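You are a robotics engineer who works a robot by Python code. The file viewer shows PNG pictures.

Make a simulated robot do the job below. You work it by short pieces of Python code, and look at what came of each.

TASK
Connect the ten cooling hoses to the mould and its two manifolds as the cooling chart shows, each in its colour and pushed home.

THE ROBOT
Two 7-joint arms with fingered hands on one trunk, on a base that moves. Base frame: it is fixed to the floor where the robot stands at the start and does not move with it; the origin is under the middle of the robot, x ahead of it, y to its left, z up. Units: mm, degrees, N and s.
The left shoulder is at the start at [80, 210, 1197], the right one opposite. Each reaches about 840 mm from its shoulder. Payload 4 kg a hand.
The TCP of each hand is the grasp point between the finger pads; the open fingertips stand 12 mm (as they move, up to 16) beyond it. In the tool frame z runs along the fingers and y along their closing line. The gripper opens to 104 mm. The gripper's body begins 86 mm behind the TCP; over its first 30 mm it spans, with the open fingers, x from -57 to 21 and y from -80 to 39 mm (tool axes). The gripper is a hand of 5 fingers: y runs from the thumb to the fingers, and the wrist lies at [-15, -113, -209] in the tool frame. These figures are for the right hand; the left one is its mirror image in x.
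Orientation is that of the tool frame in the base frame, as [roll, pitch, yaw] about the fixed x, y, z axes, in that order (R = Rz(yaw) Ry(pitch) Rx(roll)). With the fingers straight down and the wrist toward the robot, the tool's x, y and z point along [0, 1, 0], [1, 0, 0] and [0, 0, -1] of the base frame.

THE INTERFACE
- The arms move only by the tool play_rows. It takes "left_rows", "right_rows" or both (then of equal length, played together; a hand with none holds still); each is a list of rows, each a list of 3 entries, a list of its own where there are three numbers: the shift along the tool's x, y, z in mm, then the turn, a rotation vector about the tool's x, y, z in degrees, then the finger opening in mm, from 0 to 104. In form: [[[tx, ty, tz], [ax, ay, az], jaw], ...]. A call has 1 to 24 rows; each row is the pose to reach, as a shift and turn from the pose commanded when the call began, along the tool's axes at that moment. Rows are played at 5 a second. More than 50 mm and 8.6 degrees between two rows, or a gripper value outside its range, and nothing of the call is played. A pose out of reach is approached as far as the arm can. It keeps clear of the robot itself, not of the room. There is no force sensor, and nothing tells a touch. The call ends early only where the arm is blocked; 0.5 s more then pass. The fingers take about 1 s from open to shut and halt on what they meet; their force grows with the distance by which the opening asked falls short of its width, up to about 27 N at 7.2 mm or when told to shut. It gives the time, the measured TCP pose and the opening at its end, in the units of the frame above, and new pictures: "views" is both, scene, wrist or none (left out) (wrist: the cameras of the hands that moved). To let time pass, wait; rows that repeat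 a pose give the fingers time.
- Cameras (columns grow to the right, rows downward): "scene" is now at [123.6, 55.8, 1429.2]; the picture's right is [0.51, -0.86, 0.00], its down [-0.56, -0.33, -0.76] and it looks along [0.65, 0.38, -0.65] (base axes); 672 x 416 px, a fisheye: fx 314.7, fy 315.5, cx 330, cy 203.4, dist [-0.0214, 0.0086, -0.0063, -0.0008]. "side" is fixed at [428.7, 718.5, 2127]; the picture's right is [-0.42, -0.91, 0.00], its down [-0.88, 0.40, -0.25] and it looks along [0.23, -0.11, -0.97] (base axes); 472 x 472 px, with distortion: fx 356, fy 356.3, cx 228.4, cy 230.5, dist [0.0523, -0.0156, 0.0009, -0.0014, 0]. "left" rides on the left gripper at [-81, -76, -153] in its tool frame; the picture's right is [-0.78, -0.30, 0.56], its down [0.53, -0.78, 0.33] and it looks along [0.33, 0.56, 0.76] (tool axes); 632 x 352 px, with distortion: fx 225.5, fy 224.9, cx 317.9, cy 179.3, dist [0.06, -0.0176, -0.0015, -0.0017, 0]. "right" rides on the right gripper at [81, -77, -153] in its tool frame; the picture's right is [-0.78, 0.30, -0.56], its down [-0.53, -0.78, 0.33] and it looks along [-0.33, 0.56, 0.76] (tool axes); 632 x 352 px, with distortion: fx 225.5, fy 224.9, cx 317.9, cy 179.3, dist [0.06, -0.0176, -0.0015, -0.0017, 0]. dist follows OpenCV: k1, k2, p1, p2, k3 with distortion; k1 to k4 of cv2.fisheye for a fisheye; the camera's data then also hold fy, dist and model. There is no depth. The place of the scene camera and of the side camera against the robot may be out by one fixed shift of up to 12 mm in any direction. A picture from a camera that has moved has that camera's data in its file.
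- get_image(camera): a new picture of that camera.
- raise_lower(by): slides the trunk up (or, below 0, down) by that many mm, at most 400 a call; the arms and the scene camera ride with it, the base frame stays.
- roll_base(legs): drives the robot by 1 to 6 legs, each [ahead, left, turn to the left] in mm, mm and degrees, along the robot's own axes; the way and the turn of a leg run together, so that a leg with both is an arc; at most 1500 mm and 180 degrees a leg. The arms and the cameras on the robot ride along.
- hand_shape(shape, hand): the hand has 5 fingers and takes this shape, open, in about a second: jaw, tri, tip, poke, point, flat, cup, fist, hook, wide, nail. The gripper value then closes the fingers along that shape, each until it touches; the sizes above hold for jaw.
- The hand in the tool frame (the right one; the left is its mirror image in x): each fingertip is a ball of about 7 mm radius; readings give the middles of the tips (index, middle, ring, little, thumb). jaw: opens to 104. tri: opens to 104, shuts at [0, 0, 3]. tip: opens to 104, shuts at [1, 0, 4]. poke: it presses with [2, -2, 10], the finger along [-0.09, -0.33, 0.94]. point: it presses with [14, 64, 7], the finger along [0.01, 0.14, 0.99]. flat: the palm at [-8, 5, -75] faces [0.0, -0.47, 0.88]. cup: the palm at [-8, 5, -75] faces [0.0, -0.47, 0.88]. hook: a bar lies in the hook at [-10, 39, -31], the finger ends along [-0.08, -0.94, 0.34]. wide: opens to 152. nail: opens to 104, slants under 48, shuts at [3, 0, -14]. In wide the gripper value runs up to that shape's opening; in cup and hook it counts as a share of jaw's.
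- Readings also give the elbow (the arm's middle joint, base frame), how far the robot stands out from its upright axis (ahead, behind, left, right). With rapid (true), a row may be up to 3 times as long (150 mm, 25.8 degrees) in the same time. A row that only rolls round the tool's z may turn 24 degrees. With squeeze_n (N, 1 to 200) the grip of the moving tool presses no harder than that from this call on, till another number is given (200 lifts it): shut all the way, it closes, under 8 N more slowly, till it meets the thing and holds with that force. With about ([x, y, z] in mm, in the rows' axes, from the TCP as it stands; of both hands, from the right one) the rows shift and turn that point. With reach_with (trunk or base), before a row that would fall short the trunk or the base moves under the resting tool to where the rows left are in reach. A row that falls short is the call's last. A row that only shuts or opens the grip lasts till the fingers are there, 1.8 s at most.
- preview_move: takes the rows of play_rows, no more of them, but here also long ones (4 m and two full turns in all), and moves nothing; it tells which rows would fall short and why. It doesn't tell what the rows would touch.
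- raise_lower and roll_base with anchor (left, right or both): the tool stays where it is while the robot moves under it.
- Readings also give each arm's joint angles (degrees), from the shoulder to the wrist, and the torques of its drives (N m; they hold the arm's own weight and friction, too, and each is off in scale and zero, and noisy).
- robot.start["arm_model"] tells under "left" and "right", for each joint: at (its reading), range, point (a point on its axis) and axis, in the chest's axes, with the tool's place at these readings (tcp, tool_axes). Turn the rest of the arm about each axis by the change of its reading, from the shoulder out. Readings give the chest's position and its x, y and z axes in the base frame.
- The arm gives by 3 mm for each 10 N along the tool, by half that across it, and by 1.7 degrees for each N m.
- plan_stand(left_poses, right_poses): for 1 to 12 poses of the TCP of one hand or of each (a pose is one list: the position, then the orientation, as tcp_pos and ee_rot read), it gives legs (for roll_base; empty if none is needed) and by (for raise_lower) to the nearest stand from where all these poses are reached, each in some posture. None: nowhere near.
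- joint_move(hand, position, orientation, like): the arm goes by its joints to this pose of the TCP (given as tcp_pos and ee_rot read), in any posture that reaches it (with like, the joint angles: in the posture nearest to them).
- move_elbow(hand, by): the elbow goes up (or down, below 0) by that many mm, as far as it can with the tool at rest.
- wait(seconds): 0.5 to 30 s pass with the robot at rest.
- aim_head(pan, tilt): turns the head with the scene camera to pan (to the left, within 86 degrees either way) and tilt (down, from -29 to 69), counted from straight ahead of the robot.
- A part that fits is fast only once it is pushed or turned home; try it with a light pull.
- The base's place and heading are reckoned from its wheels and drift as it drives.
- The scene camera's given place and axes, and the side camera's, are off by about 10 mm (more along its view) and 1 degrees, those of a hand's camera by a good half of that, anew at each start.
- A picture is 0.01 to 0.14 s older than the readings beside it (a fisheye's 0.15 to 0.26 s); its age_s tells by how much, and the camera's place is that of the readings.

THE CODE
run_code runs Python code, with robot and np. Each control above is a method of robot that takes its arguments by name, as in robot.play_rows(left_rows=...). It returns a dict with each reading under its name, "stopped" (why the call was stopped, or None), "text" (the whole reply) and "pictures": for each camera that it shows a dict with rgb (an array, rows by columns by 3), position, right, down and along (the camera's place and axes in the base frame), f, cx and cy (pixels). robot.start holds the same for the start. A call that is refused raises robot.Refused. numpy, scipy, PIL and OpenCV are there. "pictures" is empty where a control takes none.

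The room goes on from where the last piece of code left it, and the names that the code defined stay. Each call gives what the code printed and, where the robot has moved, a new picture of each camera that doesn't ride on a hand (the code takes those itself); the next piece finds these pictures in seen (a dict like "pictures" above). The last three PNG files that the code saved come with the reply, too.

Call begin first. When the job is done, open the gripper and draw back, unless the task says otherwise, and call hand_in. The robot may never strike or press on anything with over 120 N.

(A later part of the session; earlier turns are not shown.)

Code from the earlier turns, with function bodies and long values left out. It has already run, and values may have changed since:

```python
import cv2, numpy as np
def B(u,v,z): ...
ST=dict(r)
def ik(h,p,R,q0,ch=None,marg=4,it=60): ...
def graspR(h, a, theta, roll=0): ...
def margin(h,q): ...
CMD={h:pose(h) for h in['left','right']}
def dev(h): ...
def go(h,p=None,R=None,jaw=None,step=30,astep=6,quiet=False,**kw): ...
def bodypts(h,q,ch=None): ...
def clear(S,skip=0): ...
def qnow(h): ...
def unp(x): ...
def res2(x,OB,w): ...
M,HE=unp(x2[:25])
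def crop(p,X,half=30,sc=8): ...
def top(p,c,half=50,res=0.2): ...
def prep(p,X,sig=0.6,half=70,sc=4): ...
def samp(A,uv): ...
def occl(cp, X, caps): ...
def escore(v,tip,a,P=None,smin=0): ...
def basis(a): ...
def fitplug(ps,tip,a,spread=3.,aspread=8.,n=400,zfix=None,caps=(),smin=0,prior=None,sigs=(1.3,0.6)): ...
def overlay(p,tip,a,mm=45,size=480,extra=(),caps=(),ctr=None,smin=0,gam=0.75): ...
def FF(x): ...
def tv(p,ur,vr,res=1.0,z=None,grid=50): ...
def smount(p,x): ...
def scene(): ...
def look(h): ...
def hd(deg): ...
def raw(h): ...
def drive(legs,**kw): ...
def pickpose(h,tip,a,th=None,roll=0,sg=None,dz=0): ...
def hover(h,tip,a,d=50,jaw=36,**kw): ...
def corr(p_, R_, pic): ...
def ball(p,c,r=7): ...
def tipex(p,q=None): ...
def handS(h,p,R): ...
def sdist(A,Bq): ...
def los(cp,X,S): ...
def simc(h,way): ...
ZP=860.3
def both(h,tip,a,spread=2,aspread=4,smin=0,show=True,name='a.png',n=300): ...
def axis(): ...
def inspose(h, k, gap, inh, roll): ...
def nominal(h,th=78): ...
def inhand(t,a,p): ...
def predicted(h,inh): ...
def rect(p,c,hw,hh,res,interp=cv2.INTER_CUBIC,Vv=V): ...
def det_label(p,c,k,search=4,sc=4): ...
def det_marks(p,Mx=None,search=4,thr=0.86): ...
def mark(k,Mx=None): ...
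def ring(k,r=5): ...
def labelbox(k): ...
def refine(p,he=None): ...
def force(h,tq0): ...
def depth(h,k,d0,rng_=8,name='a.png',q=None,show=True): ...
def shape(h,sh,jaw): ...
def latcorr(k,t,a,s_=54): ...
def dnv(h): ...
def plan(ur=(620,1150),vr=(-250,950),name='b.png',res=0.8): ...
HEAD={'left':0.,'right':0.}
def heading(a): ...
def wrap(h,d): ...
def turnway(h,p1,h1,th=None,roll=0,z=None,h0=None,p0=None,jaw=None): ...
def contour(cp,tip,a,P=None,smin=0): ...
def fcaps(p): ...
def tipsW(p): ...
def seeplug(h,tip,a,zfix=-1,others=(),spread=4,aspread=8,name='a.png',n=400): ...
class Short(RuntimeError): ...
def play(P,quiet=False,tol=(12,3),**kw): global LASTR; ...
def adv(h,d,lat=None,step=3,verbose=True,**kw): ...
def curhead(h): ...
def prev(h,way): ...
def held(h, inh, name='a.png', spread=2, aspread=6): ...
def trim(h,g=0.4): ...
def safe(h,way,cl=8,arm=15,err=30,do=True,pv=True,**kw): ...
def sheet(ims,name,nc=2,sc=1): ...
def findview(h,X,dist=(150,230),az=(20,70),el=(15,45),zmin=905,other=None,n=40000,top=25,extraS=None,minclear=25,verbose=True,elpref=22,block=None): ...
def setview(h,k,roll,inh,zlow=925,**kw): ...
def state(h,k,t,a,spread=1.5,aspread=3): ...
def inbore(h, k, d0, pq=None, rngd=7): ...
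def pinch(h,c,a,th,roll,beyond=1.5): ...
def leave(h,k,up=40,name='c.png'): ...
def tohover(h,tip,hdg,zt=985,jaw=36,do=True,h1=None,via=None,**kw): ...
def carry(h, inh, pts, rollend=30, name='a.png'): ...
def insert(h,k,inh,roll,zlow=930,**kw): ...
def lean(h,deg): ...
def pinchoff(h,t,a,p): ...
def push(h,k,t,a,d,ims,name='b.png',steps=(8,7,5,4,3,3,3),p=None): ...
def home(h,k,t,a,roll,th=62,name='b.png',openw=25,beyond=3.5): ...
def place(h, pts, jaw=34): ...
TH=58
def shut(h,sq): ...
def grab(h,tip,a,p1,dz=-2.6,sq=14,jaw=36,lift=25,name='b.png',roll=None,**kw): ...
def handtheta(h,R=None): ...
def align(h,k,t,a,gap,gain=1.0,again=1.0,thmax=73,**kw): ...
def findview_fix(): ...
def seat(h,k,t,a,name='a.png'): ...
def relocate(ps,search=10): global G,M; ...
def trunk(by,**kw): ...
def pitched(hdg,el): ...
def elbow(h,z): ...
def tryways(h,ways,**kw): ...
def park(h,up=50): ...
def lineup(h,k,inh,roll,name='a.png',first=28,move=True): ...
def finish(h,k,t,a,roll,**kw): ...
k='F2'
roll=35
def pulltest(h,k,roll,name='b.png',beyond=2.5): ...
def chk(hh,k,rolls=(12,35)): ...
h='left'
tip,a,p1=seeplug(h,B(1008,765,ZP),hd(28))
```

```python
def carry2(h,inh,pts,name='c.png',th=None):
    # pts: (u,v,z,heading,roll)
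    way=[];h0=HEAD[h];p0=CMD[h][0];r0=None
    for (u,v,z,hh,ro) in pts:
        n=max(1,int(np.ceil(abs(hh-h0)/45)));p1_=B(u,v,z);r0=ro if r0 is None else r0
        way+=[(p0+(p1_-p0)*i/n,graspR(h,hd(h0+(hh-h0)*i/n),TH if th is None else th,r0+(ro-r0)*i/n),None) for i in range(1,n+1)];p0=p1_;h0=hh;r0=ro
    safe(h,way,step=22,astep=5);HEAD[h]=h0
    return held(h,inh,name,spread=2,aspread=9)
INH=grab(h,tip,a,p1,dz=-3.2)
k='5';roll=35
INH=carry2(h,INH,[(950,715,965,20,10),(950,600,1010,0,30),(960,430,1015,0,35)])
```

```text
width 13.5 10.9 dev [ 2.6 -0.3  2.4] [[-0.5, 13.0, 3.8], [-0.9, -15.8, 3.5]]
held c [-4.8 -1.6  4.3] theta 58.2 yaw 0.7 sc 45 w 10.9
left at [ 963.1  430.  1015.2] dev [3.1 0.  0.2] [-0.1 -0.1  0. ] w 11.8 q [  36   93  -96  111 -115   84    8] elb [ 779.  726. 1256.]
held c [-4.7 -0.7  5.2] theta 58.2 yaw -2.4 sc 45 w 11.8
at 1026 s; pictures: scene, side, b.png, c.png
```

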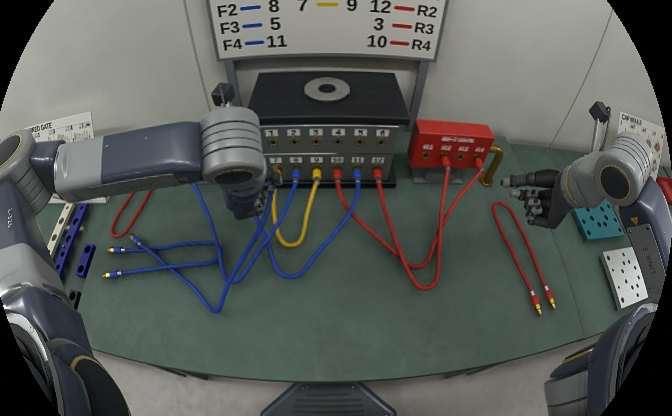

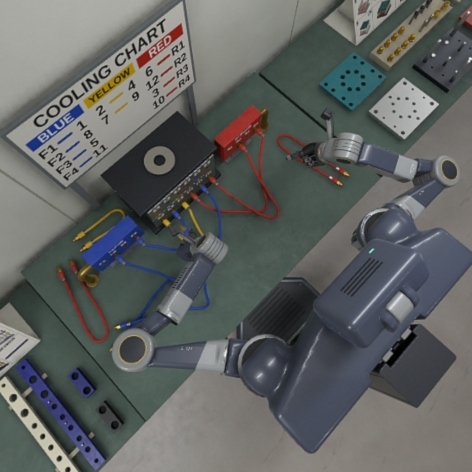

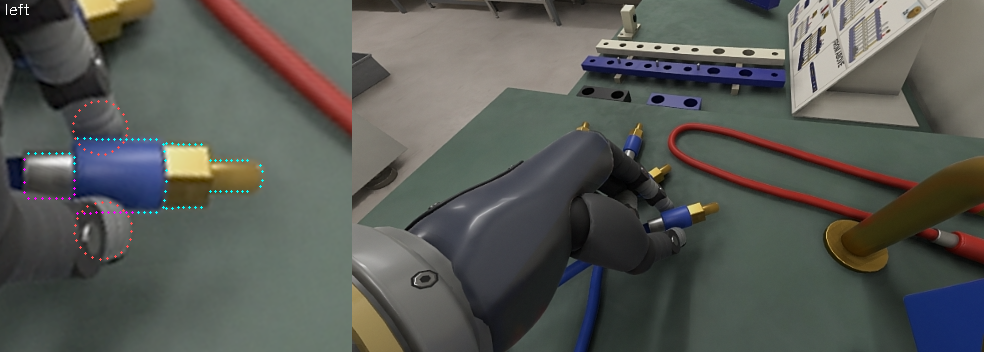

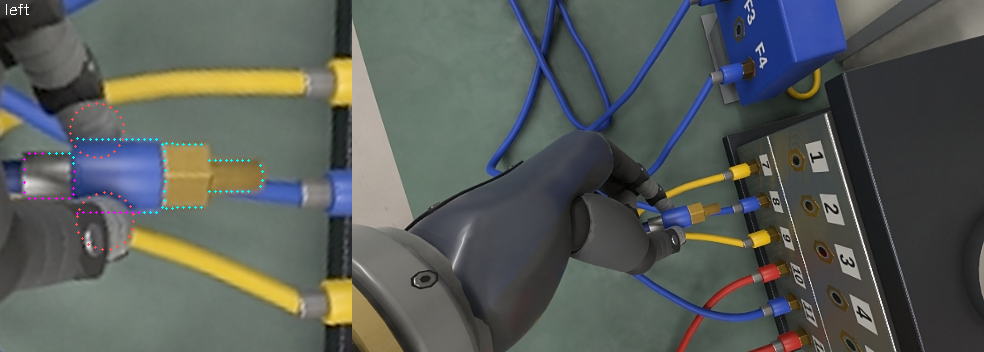

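```python
INH=carry2(h,INH,[(975,330,1010,0,35),(990,263,1005,0,35)])
```

```text
left at [ 990.   263.5 1005.9] dev [0.  0.5 0.9] [ 0.1 -0.1  0. ] w 11.9 q [   2   91  -96   85 -114   87   14] elb [ 849.  569. 1242.]
held c [-4.3 -0.9  6.1] theta 51.3 yaw -5.8 sc 41 w 11.9
at 1031 s; pictures: scene, side, c.png
```

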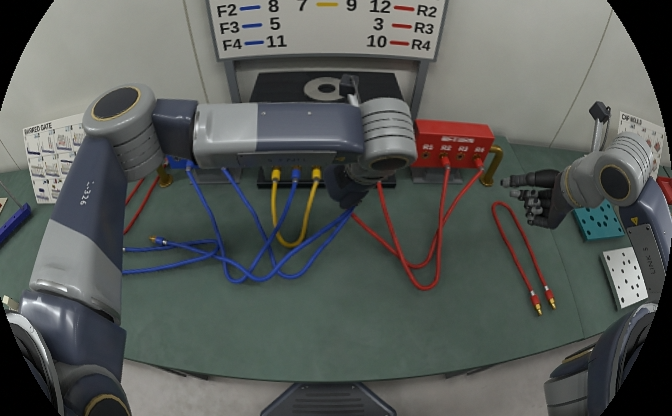

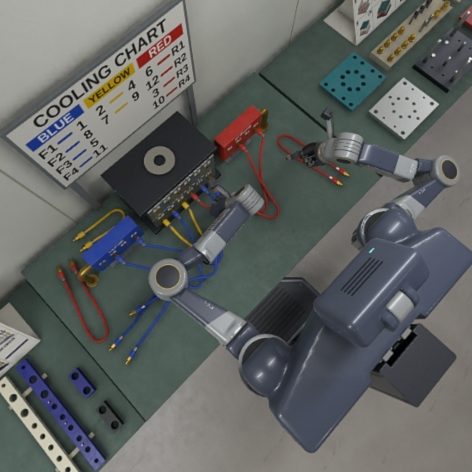

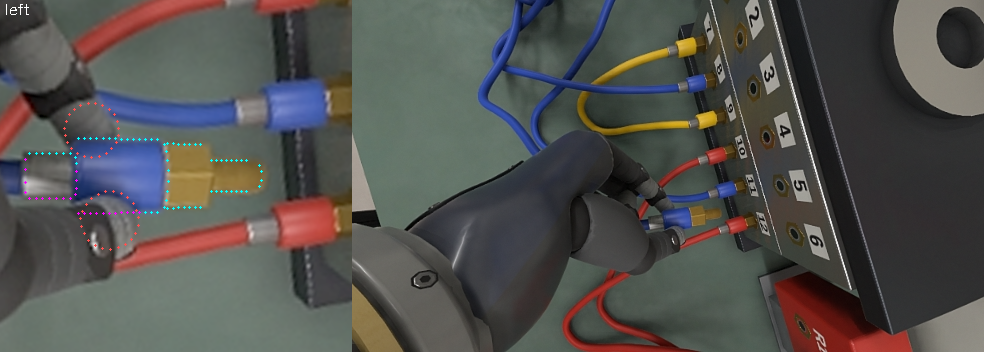

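```python
def seat2(h,k,t,a,name='b.png'):
    A=axis();d=(t-M[k])@A;l=M[k]-t;l-=A*(l@A);ims=[]
    an=np.degrees(np.arccos(min(1,a@A)));d1=5.5 if an<4.5 else 4
    adv(h,d1-d,l*0.5,verbose=False);t,a,d,i,p=inbore(h,k,3.5);ims+=i;print('     grip',np.round(pinchoff(h,t,a,p),1))
    if d<1.2: sheet(ims,name,6);raise RuntimeError('not entering')
    for st in(3,3,3,3,2):
        adv(h,st,np.clip(latcorr(k,t,a,39)*0.6,-2,2),verbose=False);t,a,d,i,p=inbore(h,k,6,rngd=5);ims+=i
        s_,be,yo,gp=pinchoff(h,t,a,p);print('     grip',np.round([s_,be,yo,gp],1))
        if d>6.8 or (be<-4.5 and d>4.2) or be<-7 or s_<30: break
    sheet(ims[-12:],name,6)
    if d<3.5: raise RuntimeError('not seated')
    return t,a,d,p
def repinch(h,k,t,a,d,roll,beyond,ims,th=62,openw=27):
    A=axis();adv(h,min(0,dev(h)[0][0]+0.5),verbose=False);go(h,jaw=openw,quiet=True)
    t,a,d,i,p=inbore(h,k,d,rngd=4)
    pp,R=pinch(h,t-a*57,A,th,roll,beyond=beyond);go(h,*corr(pp,R,p),step=8,astep=3,quiet=True)
    t,a,d,i,p=inbore(h,k,d,rngd=4);ims+=i
    if d<2: sheet(ims[-12:],'b.png',6);raise RuntimeError('plug came out')
    pp,R=pinch(h,t-a*56.5,A,th,roll,beyond=beyond);go(h,*corr(pp,R,p),step=6,astep=2,quiet=True)
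    go(h,jaw=0,squeeze_n=14,quiet=True);t,a,d,i,p=inbore(h,k,d,rngd=4);ims+=i
    o=pinchoff(h,t,a,p);print('     pinch',np.round(o,1));return t,a,d,p,o
def home2(h,k,t,a,d,roll,beyond=2.3,name='b.png',**kw):
    ims=[];ok=False
    for tr in range(4):
        t,a,d,p,(s_,be,yo,gp)=repinch(h,k,t,a,d,roll,beyond,ims,**kw)
        if d>6.5 and be<-0.3: beyond+=1.2;continue
        if d>6.5 and be>4.6: beyond-=1.2;continue
        if d<6.5:
            for st in(2.5,3,3):
                adv(h,st,np.clip(latcorr(k,t,a)*0.8,-5,5),verbose=False);t,a,d,i,p=inbore(h,k,5.5,rngd=4);ims+=i
                if d>6: break
        for st in(7,6,5,4,3,3,3):
            adv(h,st,np.clip(latcorr(k,t,a)*0.7,-2.5,2.5),verbose=False);t,a,d,i,p=inbore(h,k,10.5,rngd=5);ims+=i
            s_,be,yo,gp=pinchoff(h,t,a,p);print('     pinch',np.round([s_,be,yo,gp],1))
            if d>12.8: ok=True;break
            if be<-4.5: beyond+=1.2;break
            if be>7.5 or s_<46: beyond-=1.0;break
            if dev(h)[0][0]<-18: sheet(ims[-12:],name,6);raise RuntimeError('not home at high force')
        if ok: break
    if not ok: sheet(ims[-12:],name,6);raise RuntimeError('not home')
    if -2<be<6: adv(h,2.5,verbose=False);t,a,d,i,p=inbore(h,k,13,rngd=4);ims+=i
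    else: t,a,d,p,o=repinch(h,k,t,a,d,roll,2.3,ims,**kw);adv(h,7,verbose=False)
    adv(h,dev(h)[0][0]-2,verbose=False,step=5);TQ=np.array(ST[h+'_joint torques']);adv(h,-6,verbose=False);t,a,d,i,p=inbore(h,k,13,rngd=4);ims+=i;print('  pull',force(h,TQ))
    adv(h,6,verbose=False);sheet(ims[-6:],name,6)
    if d<12.8: raise RuntimeError('pulled out')
    return t,a,d
def finish2(h,k,t,a,roll,**kw):
    t,a,d,p=seat2(h,k,t,a);t,a,d=home2(h,k,t,a,d,roll,**kw);leave(h,k)
setview(h,k,roll,INH,zlow=975,dist=(150,300))
t,a=lineup(h,k,INH,roll)
```

```text
view: tcp [ 926.  202. 1001.] cam [1021.  101. 1139.] d 223 el 40 q [ 56.  68. -80.  91. -82.  85. -71.] 11749 507
right at [ 926.8  201.7 1001.8] dev [ 0.5 -0.5  0.6] [ 0.3 -0.2  0.1] w 24.1 q [ 56  66 -78  91 -83  86 -71] elb [ 684. -121. 1112.]
tip [1066.5  254.7  999.2] head -10.6 pitch 3.6 sc 41 | in hand c [-2.2 -2.6  5. ] theta 48.2 yaw -16.4 w 11.5 t 1039.3
   rel [-31.2  -7.1   3.1] 15 14
tip [1081.4  259.7  995.6] head -2.3 pitch -0.2 sc 38 | in hand c [-1.9 -3.1  4.9] theta 46.5 yaw -17.8 w 11.5 t 1044.5
   rel [-16.3  -2.1  -0.5] 14 13
tip [1093.4  262.5  995.3] head -0.4 pitch -0.7 sc 38 | in hand c [-1.8 -3.1  5.2] theta 46.5 yaw -17.0 w 11.5 t 1046.1
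   rel [-4.3  0.8 -0.8] 14 13
tip [1093.8  261.3  996.2] head -0.7 pitch -0.8 sc 39 | in hand c [-1.7 -3.   5.4] theta 46.3 yaw -17.2 w 11.5 t 1049.7
   rel [-4.  -0.5  0.1] 14 13
at 1051 s; pictures: scene, side, a.png
```

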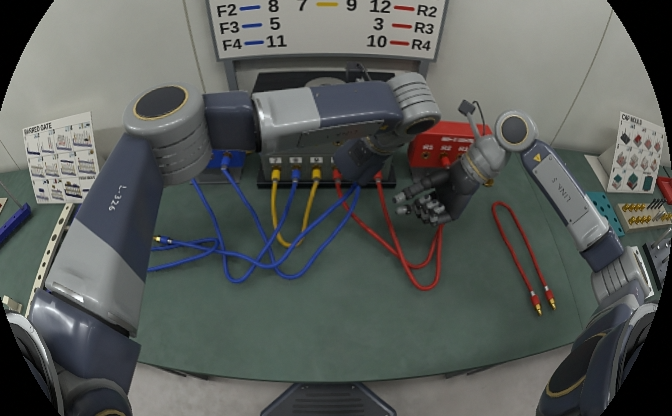

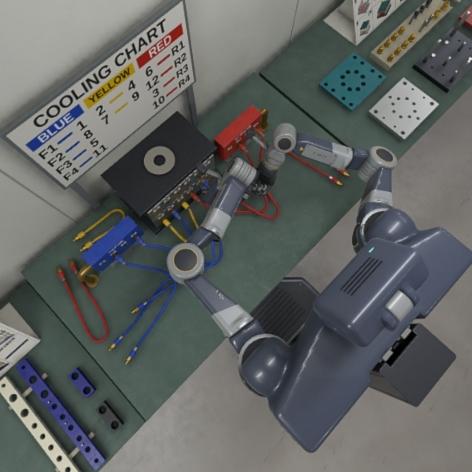

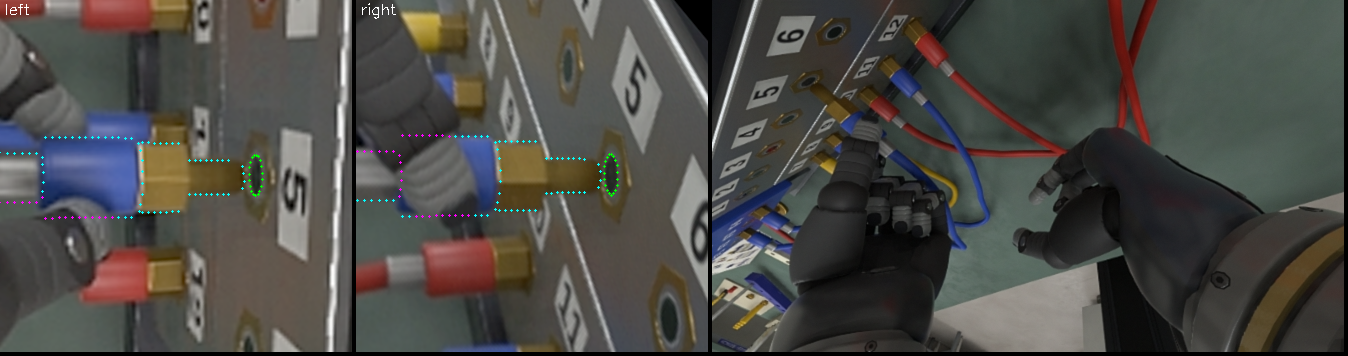

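```python
t,a,d,p=seat2(h,k,t,a)
```

```text
5 depth 2.9 head 0.2 pitch -0.5 sc 0.43 marks 12 12 dev [-1.7 -1.3 -0.5] w 11.5
     grip [40.8  0.7  0.6 12.7]
  5 depth 4.0 head 0.3 pitch -1.4 sc 0.44 marks 12 11 dev [-3.5 -0.1  0.9] w 11.5
     grip [40.8  0.6  1.1 12. ]
  5 depth 7.6 head 0.4 pitch 1.4 sc 0.42 marks 12 11 dev [-0.9  0.5 -0.4] w 11.5
     grip [40.6  0.3  0.9 12. ]
at 1057 s; pictures: scene, side, b.png
```

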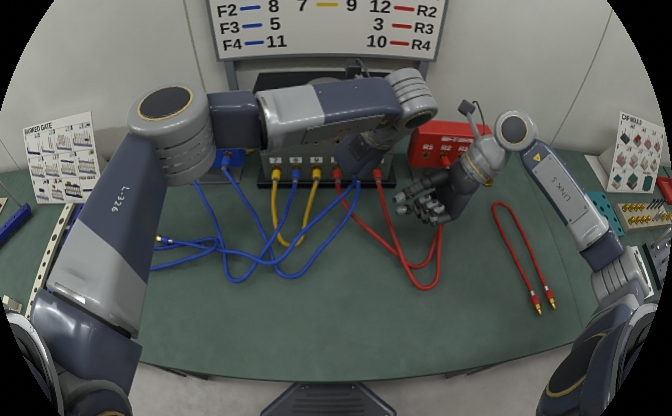

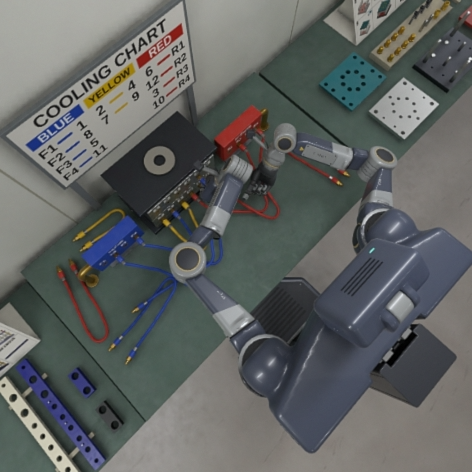

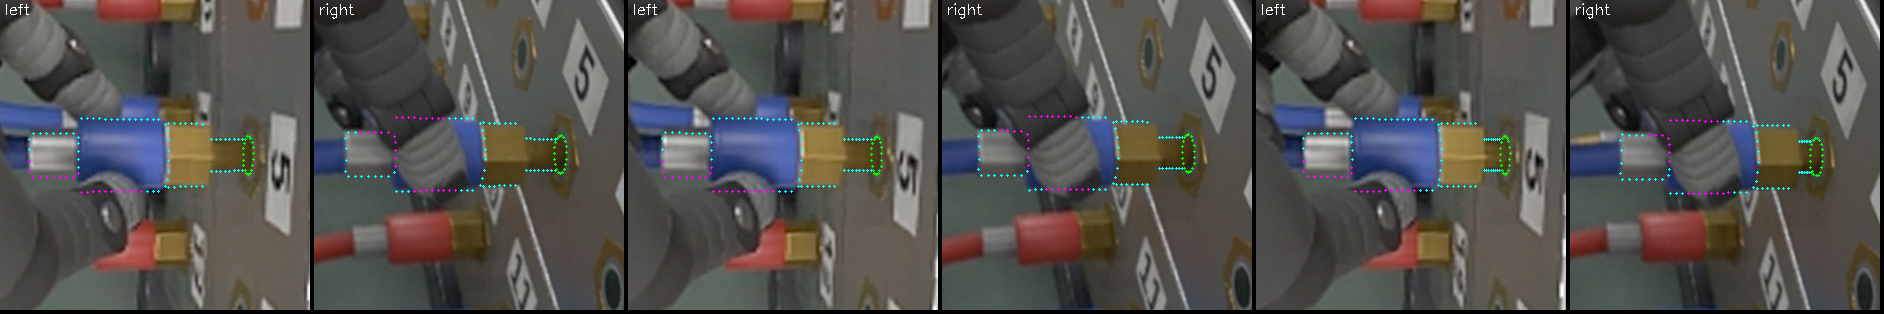

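```python
adv(h,3,verbose=False);t,a,d,i,p=inbore(h,k,8,rngd=4)
t,a,d=home2(h,k,t,a,d,roll,openw=30);leave(h,k)
```

```text
5 depth 8.1 head 0.7 pitch 2.2 sc 0.41 marks 12 9 dev [-3.1  0.3 -0.9] w 11.5
  5 depth 8.3 head -1.5 pitch 2.7 sc 0.40 marks 11 9 dev [ 0.7 -0.7 -1.3] w 31.6
  5 depth 8.1 head -1.0 pitch 2.5 sc 0.54 marks 11 12 dev [ 0.6 -0.8 -1.5] w 31.3
  5 depth 8.1 head -1.5 pitch 2.8 sc 0.56 marks 10 12 dev [ 0.1 -1.9 -1.4] w 4.3
     pinch [55.8  2.   1.3  7. ]
  5 depth 8.2 head -1.7 pitch 3.2 sc 0.56 marks 10 12 dev [-4.2  0.4 -1.2] w 4.2
     pinch [54.7  2.2  0.9  8.3]
  5 depth 8.3 head -1.9 pitch 3.5 sc 0.55 marks 10 12 dev [-6.1  0.1 -3.2] w 4.0
     pinch [52.4  1.8  0.8  7.4]
  5 depth 10.0 head -1.7 pitch 2.5 sc 0.55 marks 9 12 dev [-9.6  1.7 -3.1] w 3.9
     pinch [52.7  2.2  0.6  6.9]
  5 depth 14.0 head -2.1 pitch 0.1 sc 0.52 marks 9 12 dev [-9.2 -0.4 -2. ] w 3.9
     pinch [52.   2.8  0.6  7.7]
  5 depth 14.1 head -2.0 pitch -0.0 sc 0.53 marks 9 12 dev [-11.5  -0.7  -1.8] w 3.9
  5 depth 13.9 head -1.7 pitch -2.0 sc 0.53 marks 9 11 dev [ 6.1  0.5 -2.3] w 3.8
  pull [-9.1  0.4  0.4]
  5 depth 14.2 head -2.2 pitch -0.7 sc 0.53 marks 10 7 dev [-1.3 -0.2  0.7] w 23.8
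at 1073 s; pictures: scene, side, b.png, c.png
```

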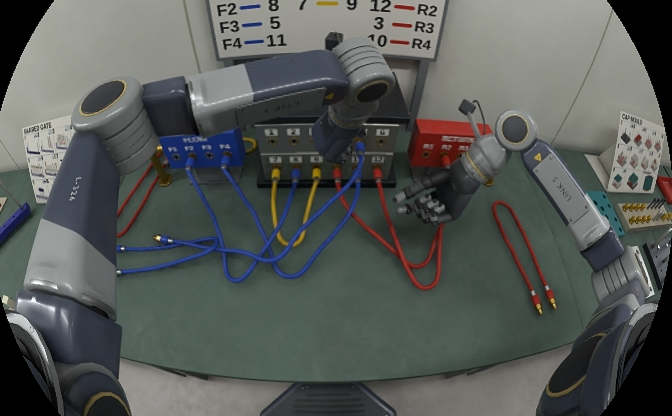

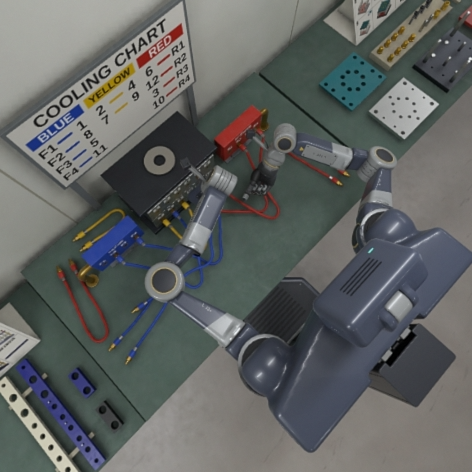

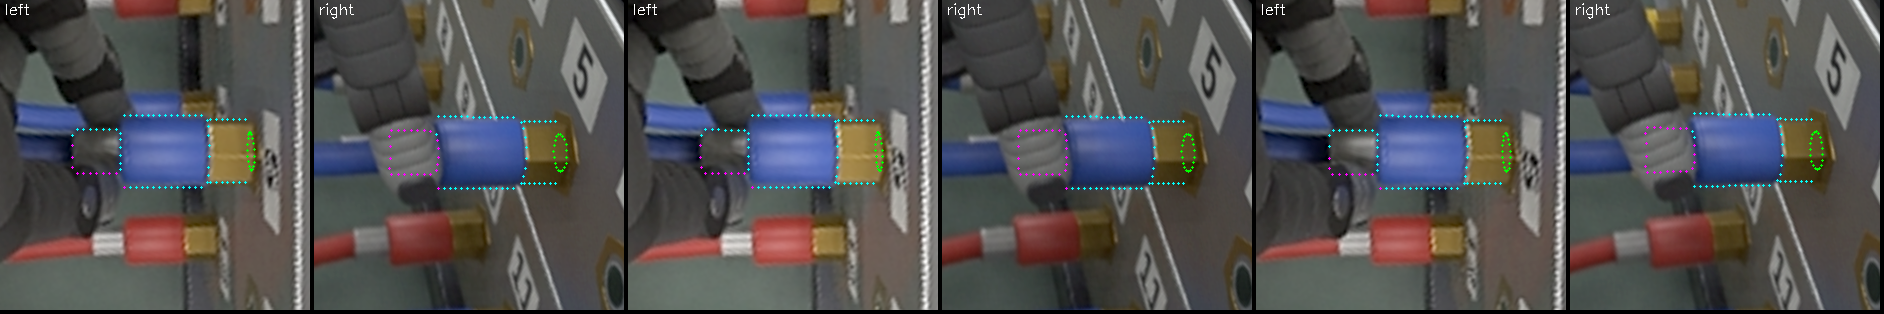

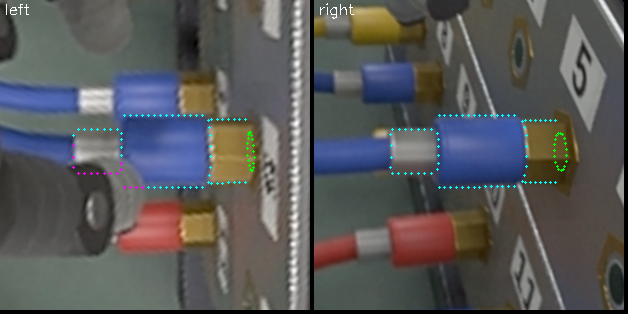

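```python
park('right'); park('left'); plan((720,1150),(300,950),res=0.4)
```

```text
at 1079 s; pictures: scene, side, b.png
```

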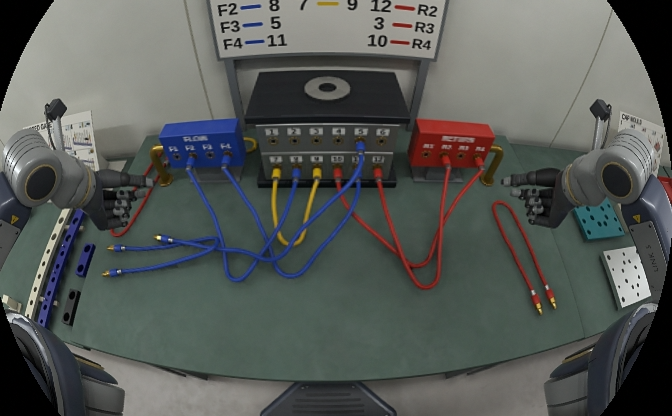

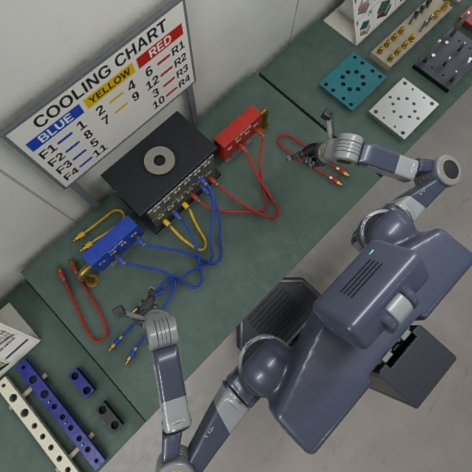

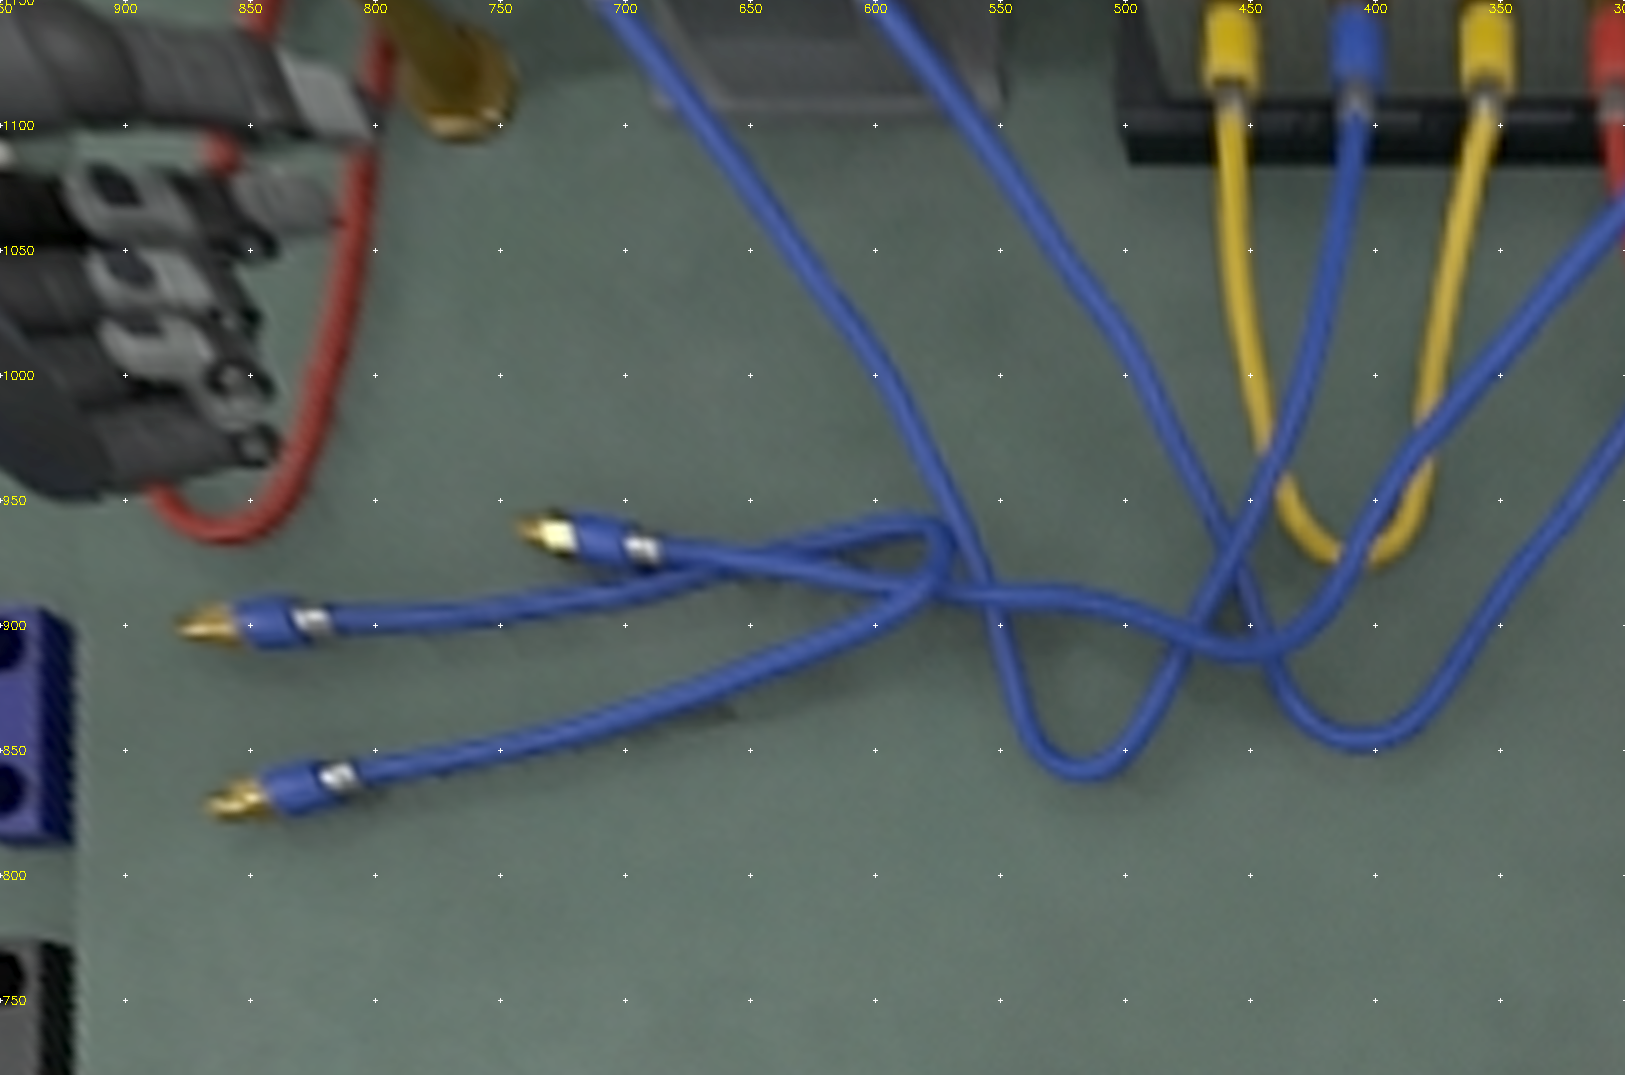

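```python
h='left'
tohover(h,B(828,867,ZP),101,via=(880,740,985),zt=965); tip,a,p1=seeplug(h,B(828,865,ZP),hd(101))
```

```text
left at [857.4 827.5 907.1] dev [ 0.   1.5 -1.4] [-0.3 -0.1 -0.3] w 34.9 q [  48   88 -124   58  -86  105   30] elb [ 735.  771. 1235.]
plug tip [829.6 863.7 860.3] heading 105.0 pitch 0.0 score 54.5 marks 0 [-0.2  0.5 -0.5 -0.1 -0.1 -0.1]
at 1086 s; pictures: scene, side, a.png
```

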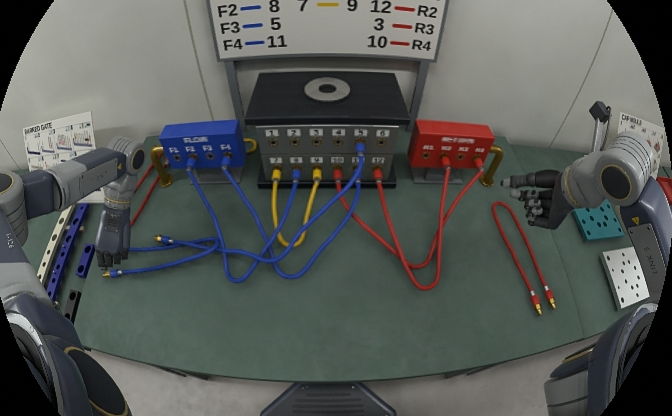

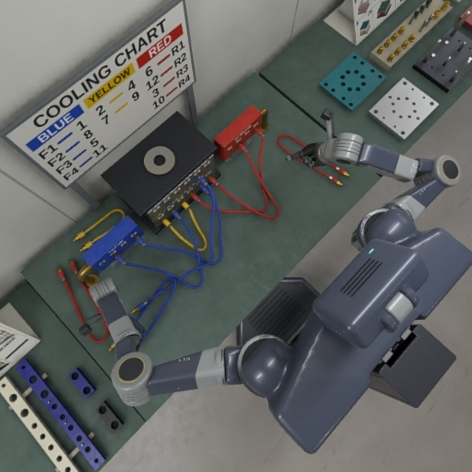

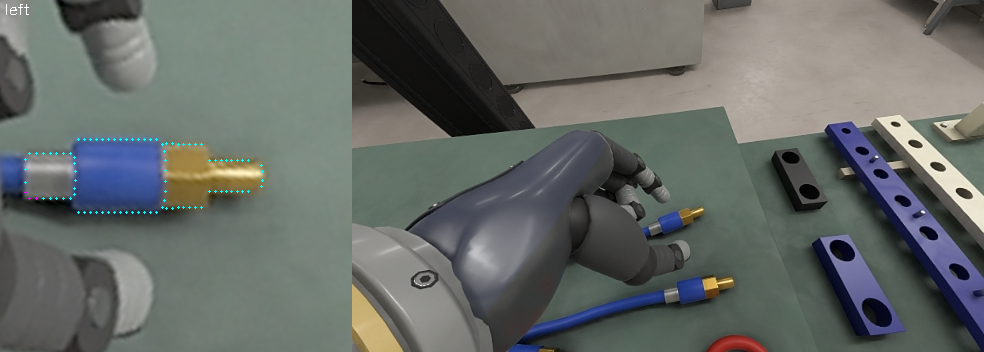

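```python
INH=grab(h,tip,a,p1,dz=-3.2)
k='1';roll=35
INH=carry2(h,INH,[(880,800,965,80,10),(955,730,1030,35,28),(985,610,1065,0,35)])
```

```text
width 10.2 11.8 dev [ 1.9 -0.1  1.5] [[-1.0, 11.8, 5.7], [-2.3, -16.2, 3.3]]
held c [-5.  -2.2  3.3] theta 57.5 yaw 0.2 sc 43 w 11.8
left at [ 986.   610.  1066.1] dev [ 1.  -0.   1.1] [-0.  -0.1  0.1] w 10.7 q [  68  101  -90  107 -101   72  -28] elb [ 640.  816. 1294.]
held c [-3.5 -1.4  5.7] theta 60.8 yaw -2.4 sc 43 w 10.7
at 1096 s; pictures: scene, side, b.png, c.png
```

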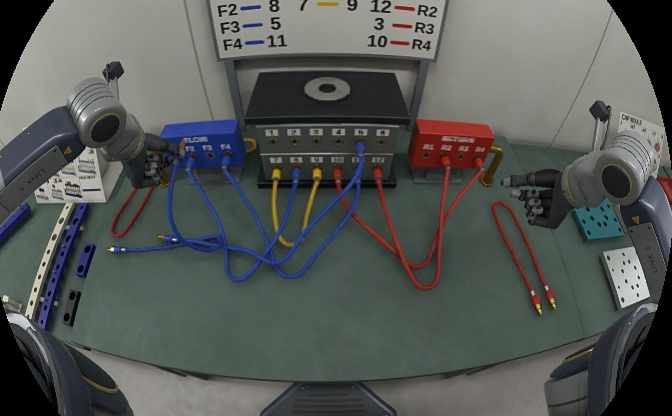

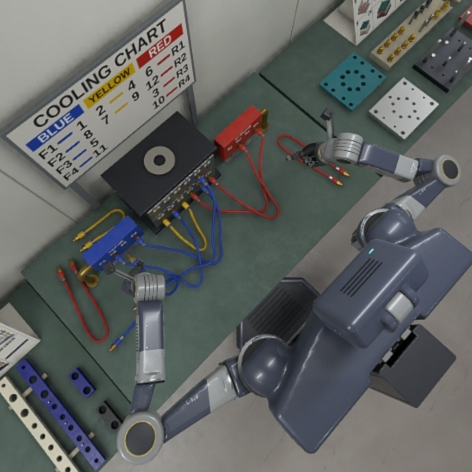

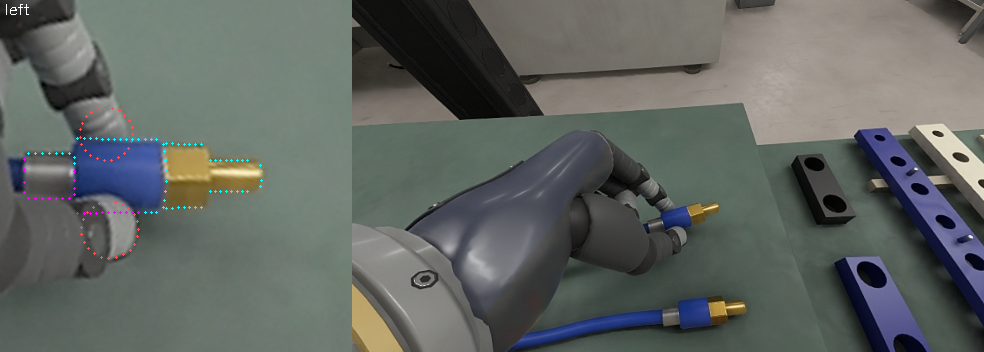

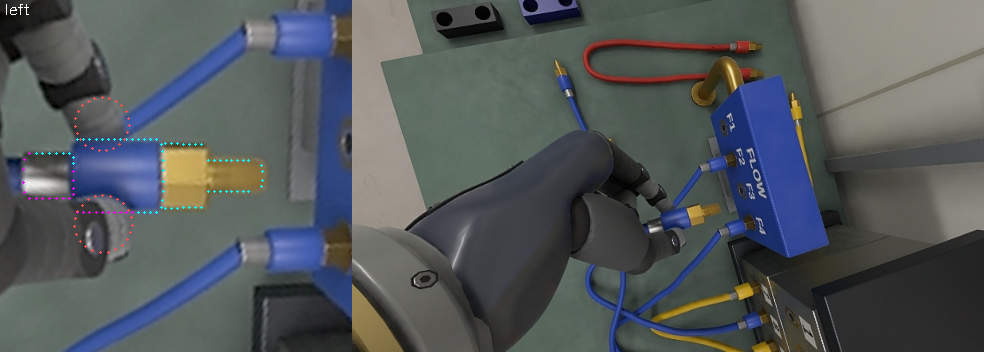

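```python
INH=carry2(h,INH,[(990,520,1065,0,35),(990,447,1020,0,35)]);plan((720,1150),(300,950),res=0.4)
```

```text
left at [ 990.6  448.2 1020.2] dev [0.6 1.2 0.2] [-0.  -0.1  0.1] w 10.8 q [  38   94  -96  106 -114   80    1] elb [ 775.  736. 1266.]
held c [-3.2 -1.5  5.7] theta 53.4 yaw -3.4 sc 43 w 10.8
at 1099 s; pictures: scene, side, c.png, b.png
```

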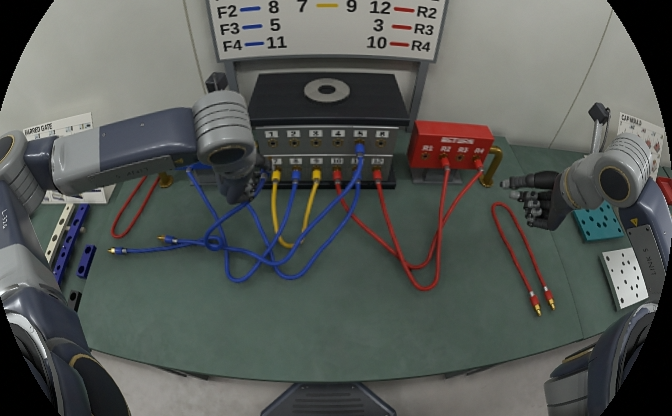

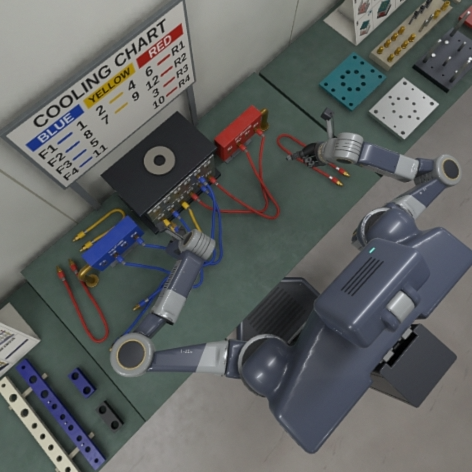

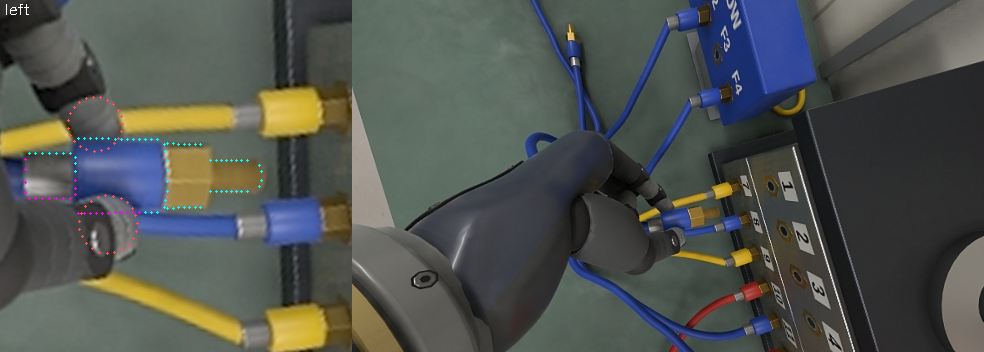

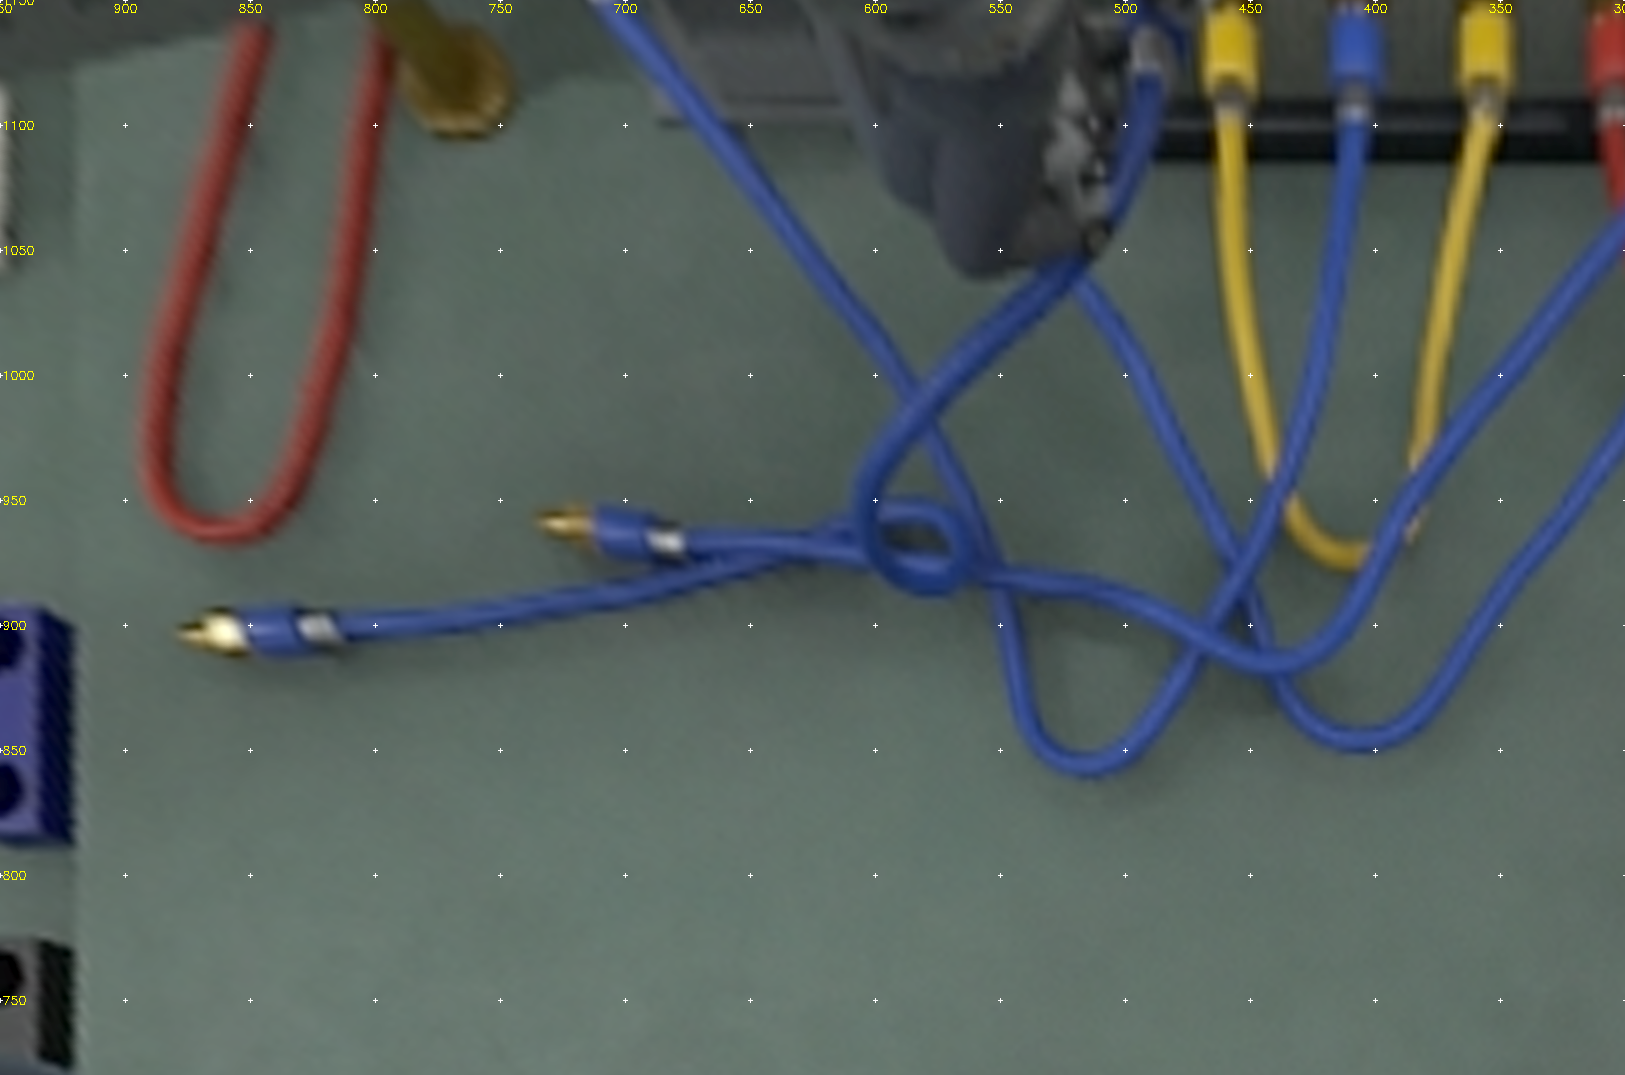

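```python
INH=carry2(h,INH,[(970,600,1055,10,35),(900,710,1020,50,25),(800,640,990,80,12),(810,490,985,60,12)]);plan((720,1150),(300,950),res=0.4)
```

```text
left at [810.1 490.5 984.1] dev [ 0.1  0.5 -0.9] [ 0.2 -0.1  0.3] w 11.6 q [  12  102 -114  105  -74  101   73] elb [ 828.  615. 1309.]
held c [-5.1 -0.9  4.5] theta 86.5 yaw -0.3 sc 43 w 11.6
at 1106 s; pictures: scene, side, c.png, b.png
```

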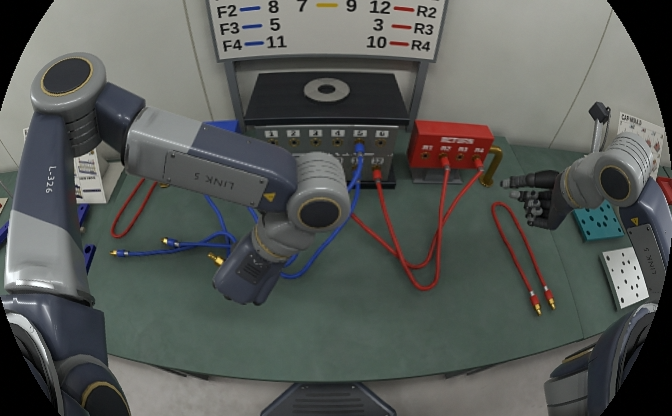

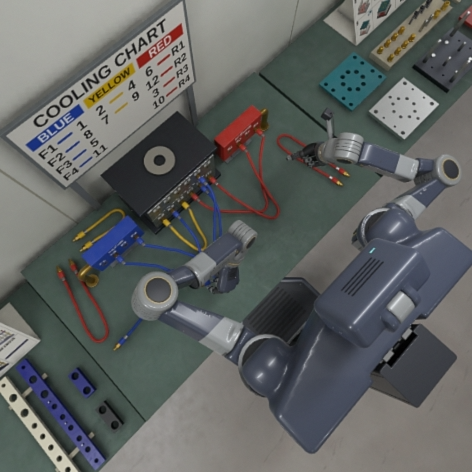

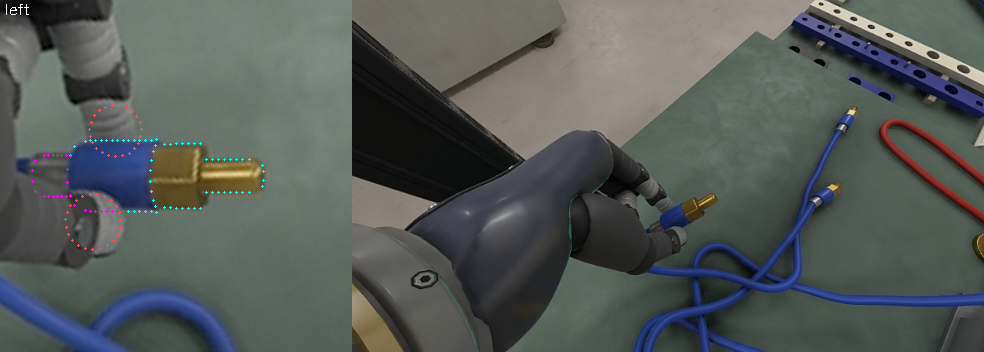

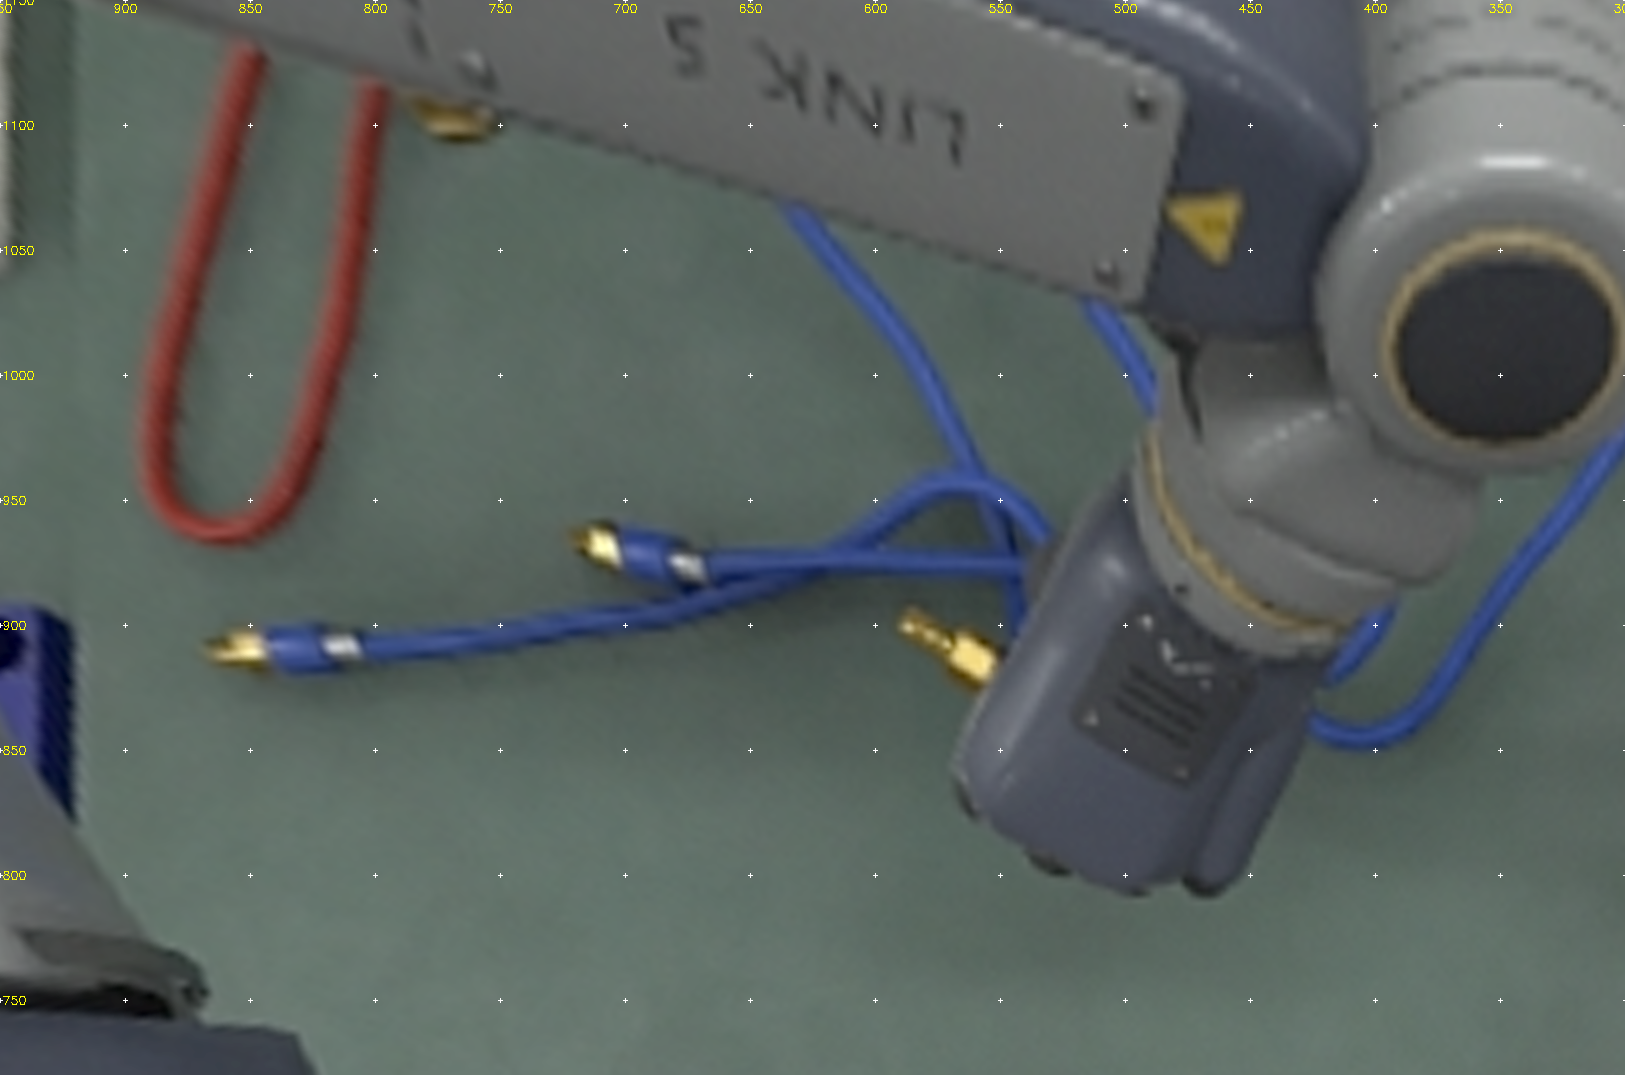

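```python
INH=carry2(h,INH,[(900,430,1000,30,22),(975,447,1020,0,35)]);plan((720,1150),(300,950),res=0.4)
```

```text
left at [ 975.3  445.9 1019.7] dev [ 0.3 -1.1 -0.3] [ 0.2  0.  -0.3] w 0.0 q [  36  106 -106  109 -107   70    8] elb [ 773.  722. 1328.]
held c [-9.3  0.2 -1.3] theta 91.7 yaw 0.7 sc 22 w 0.0
at 1110 s; pictures: scene, side, c.png, b.png
```

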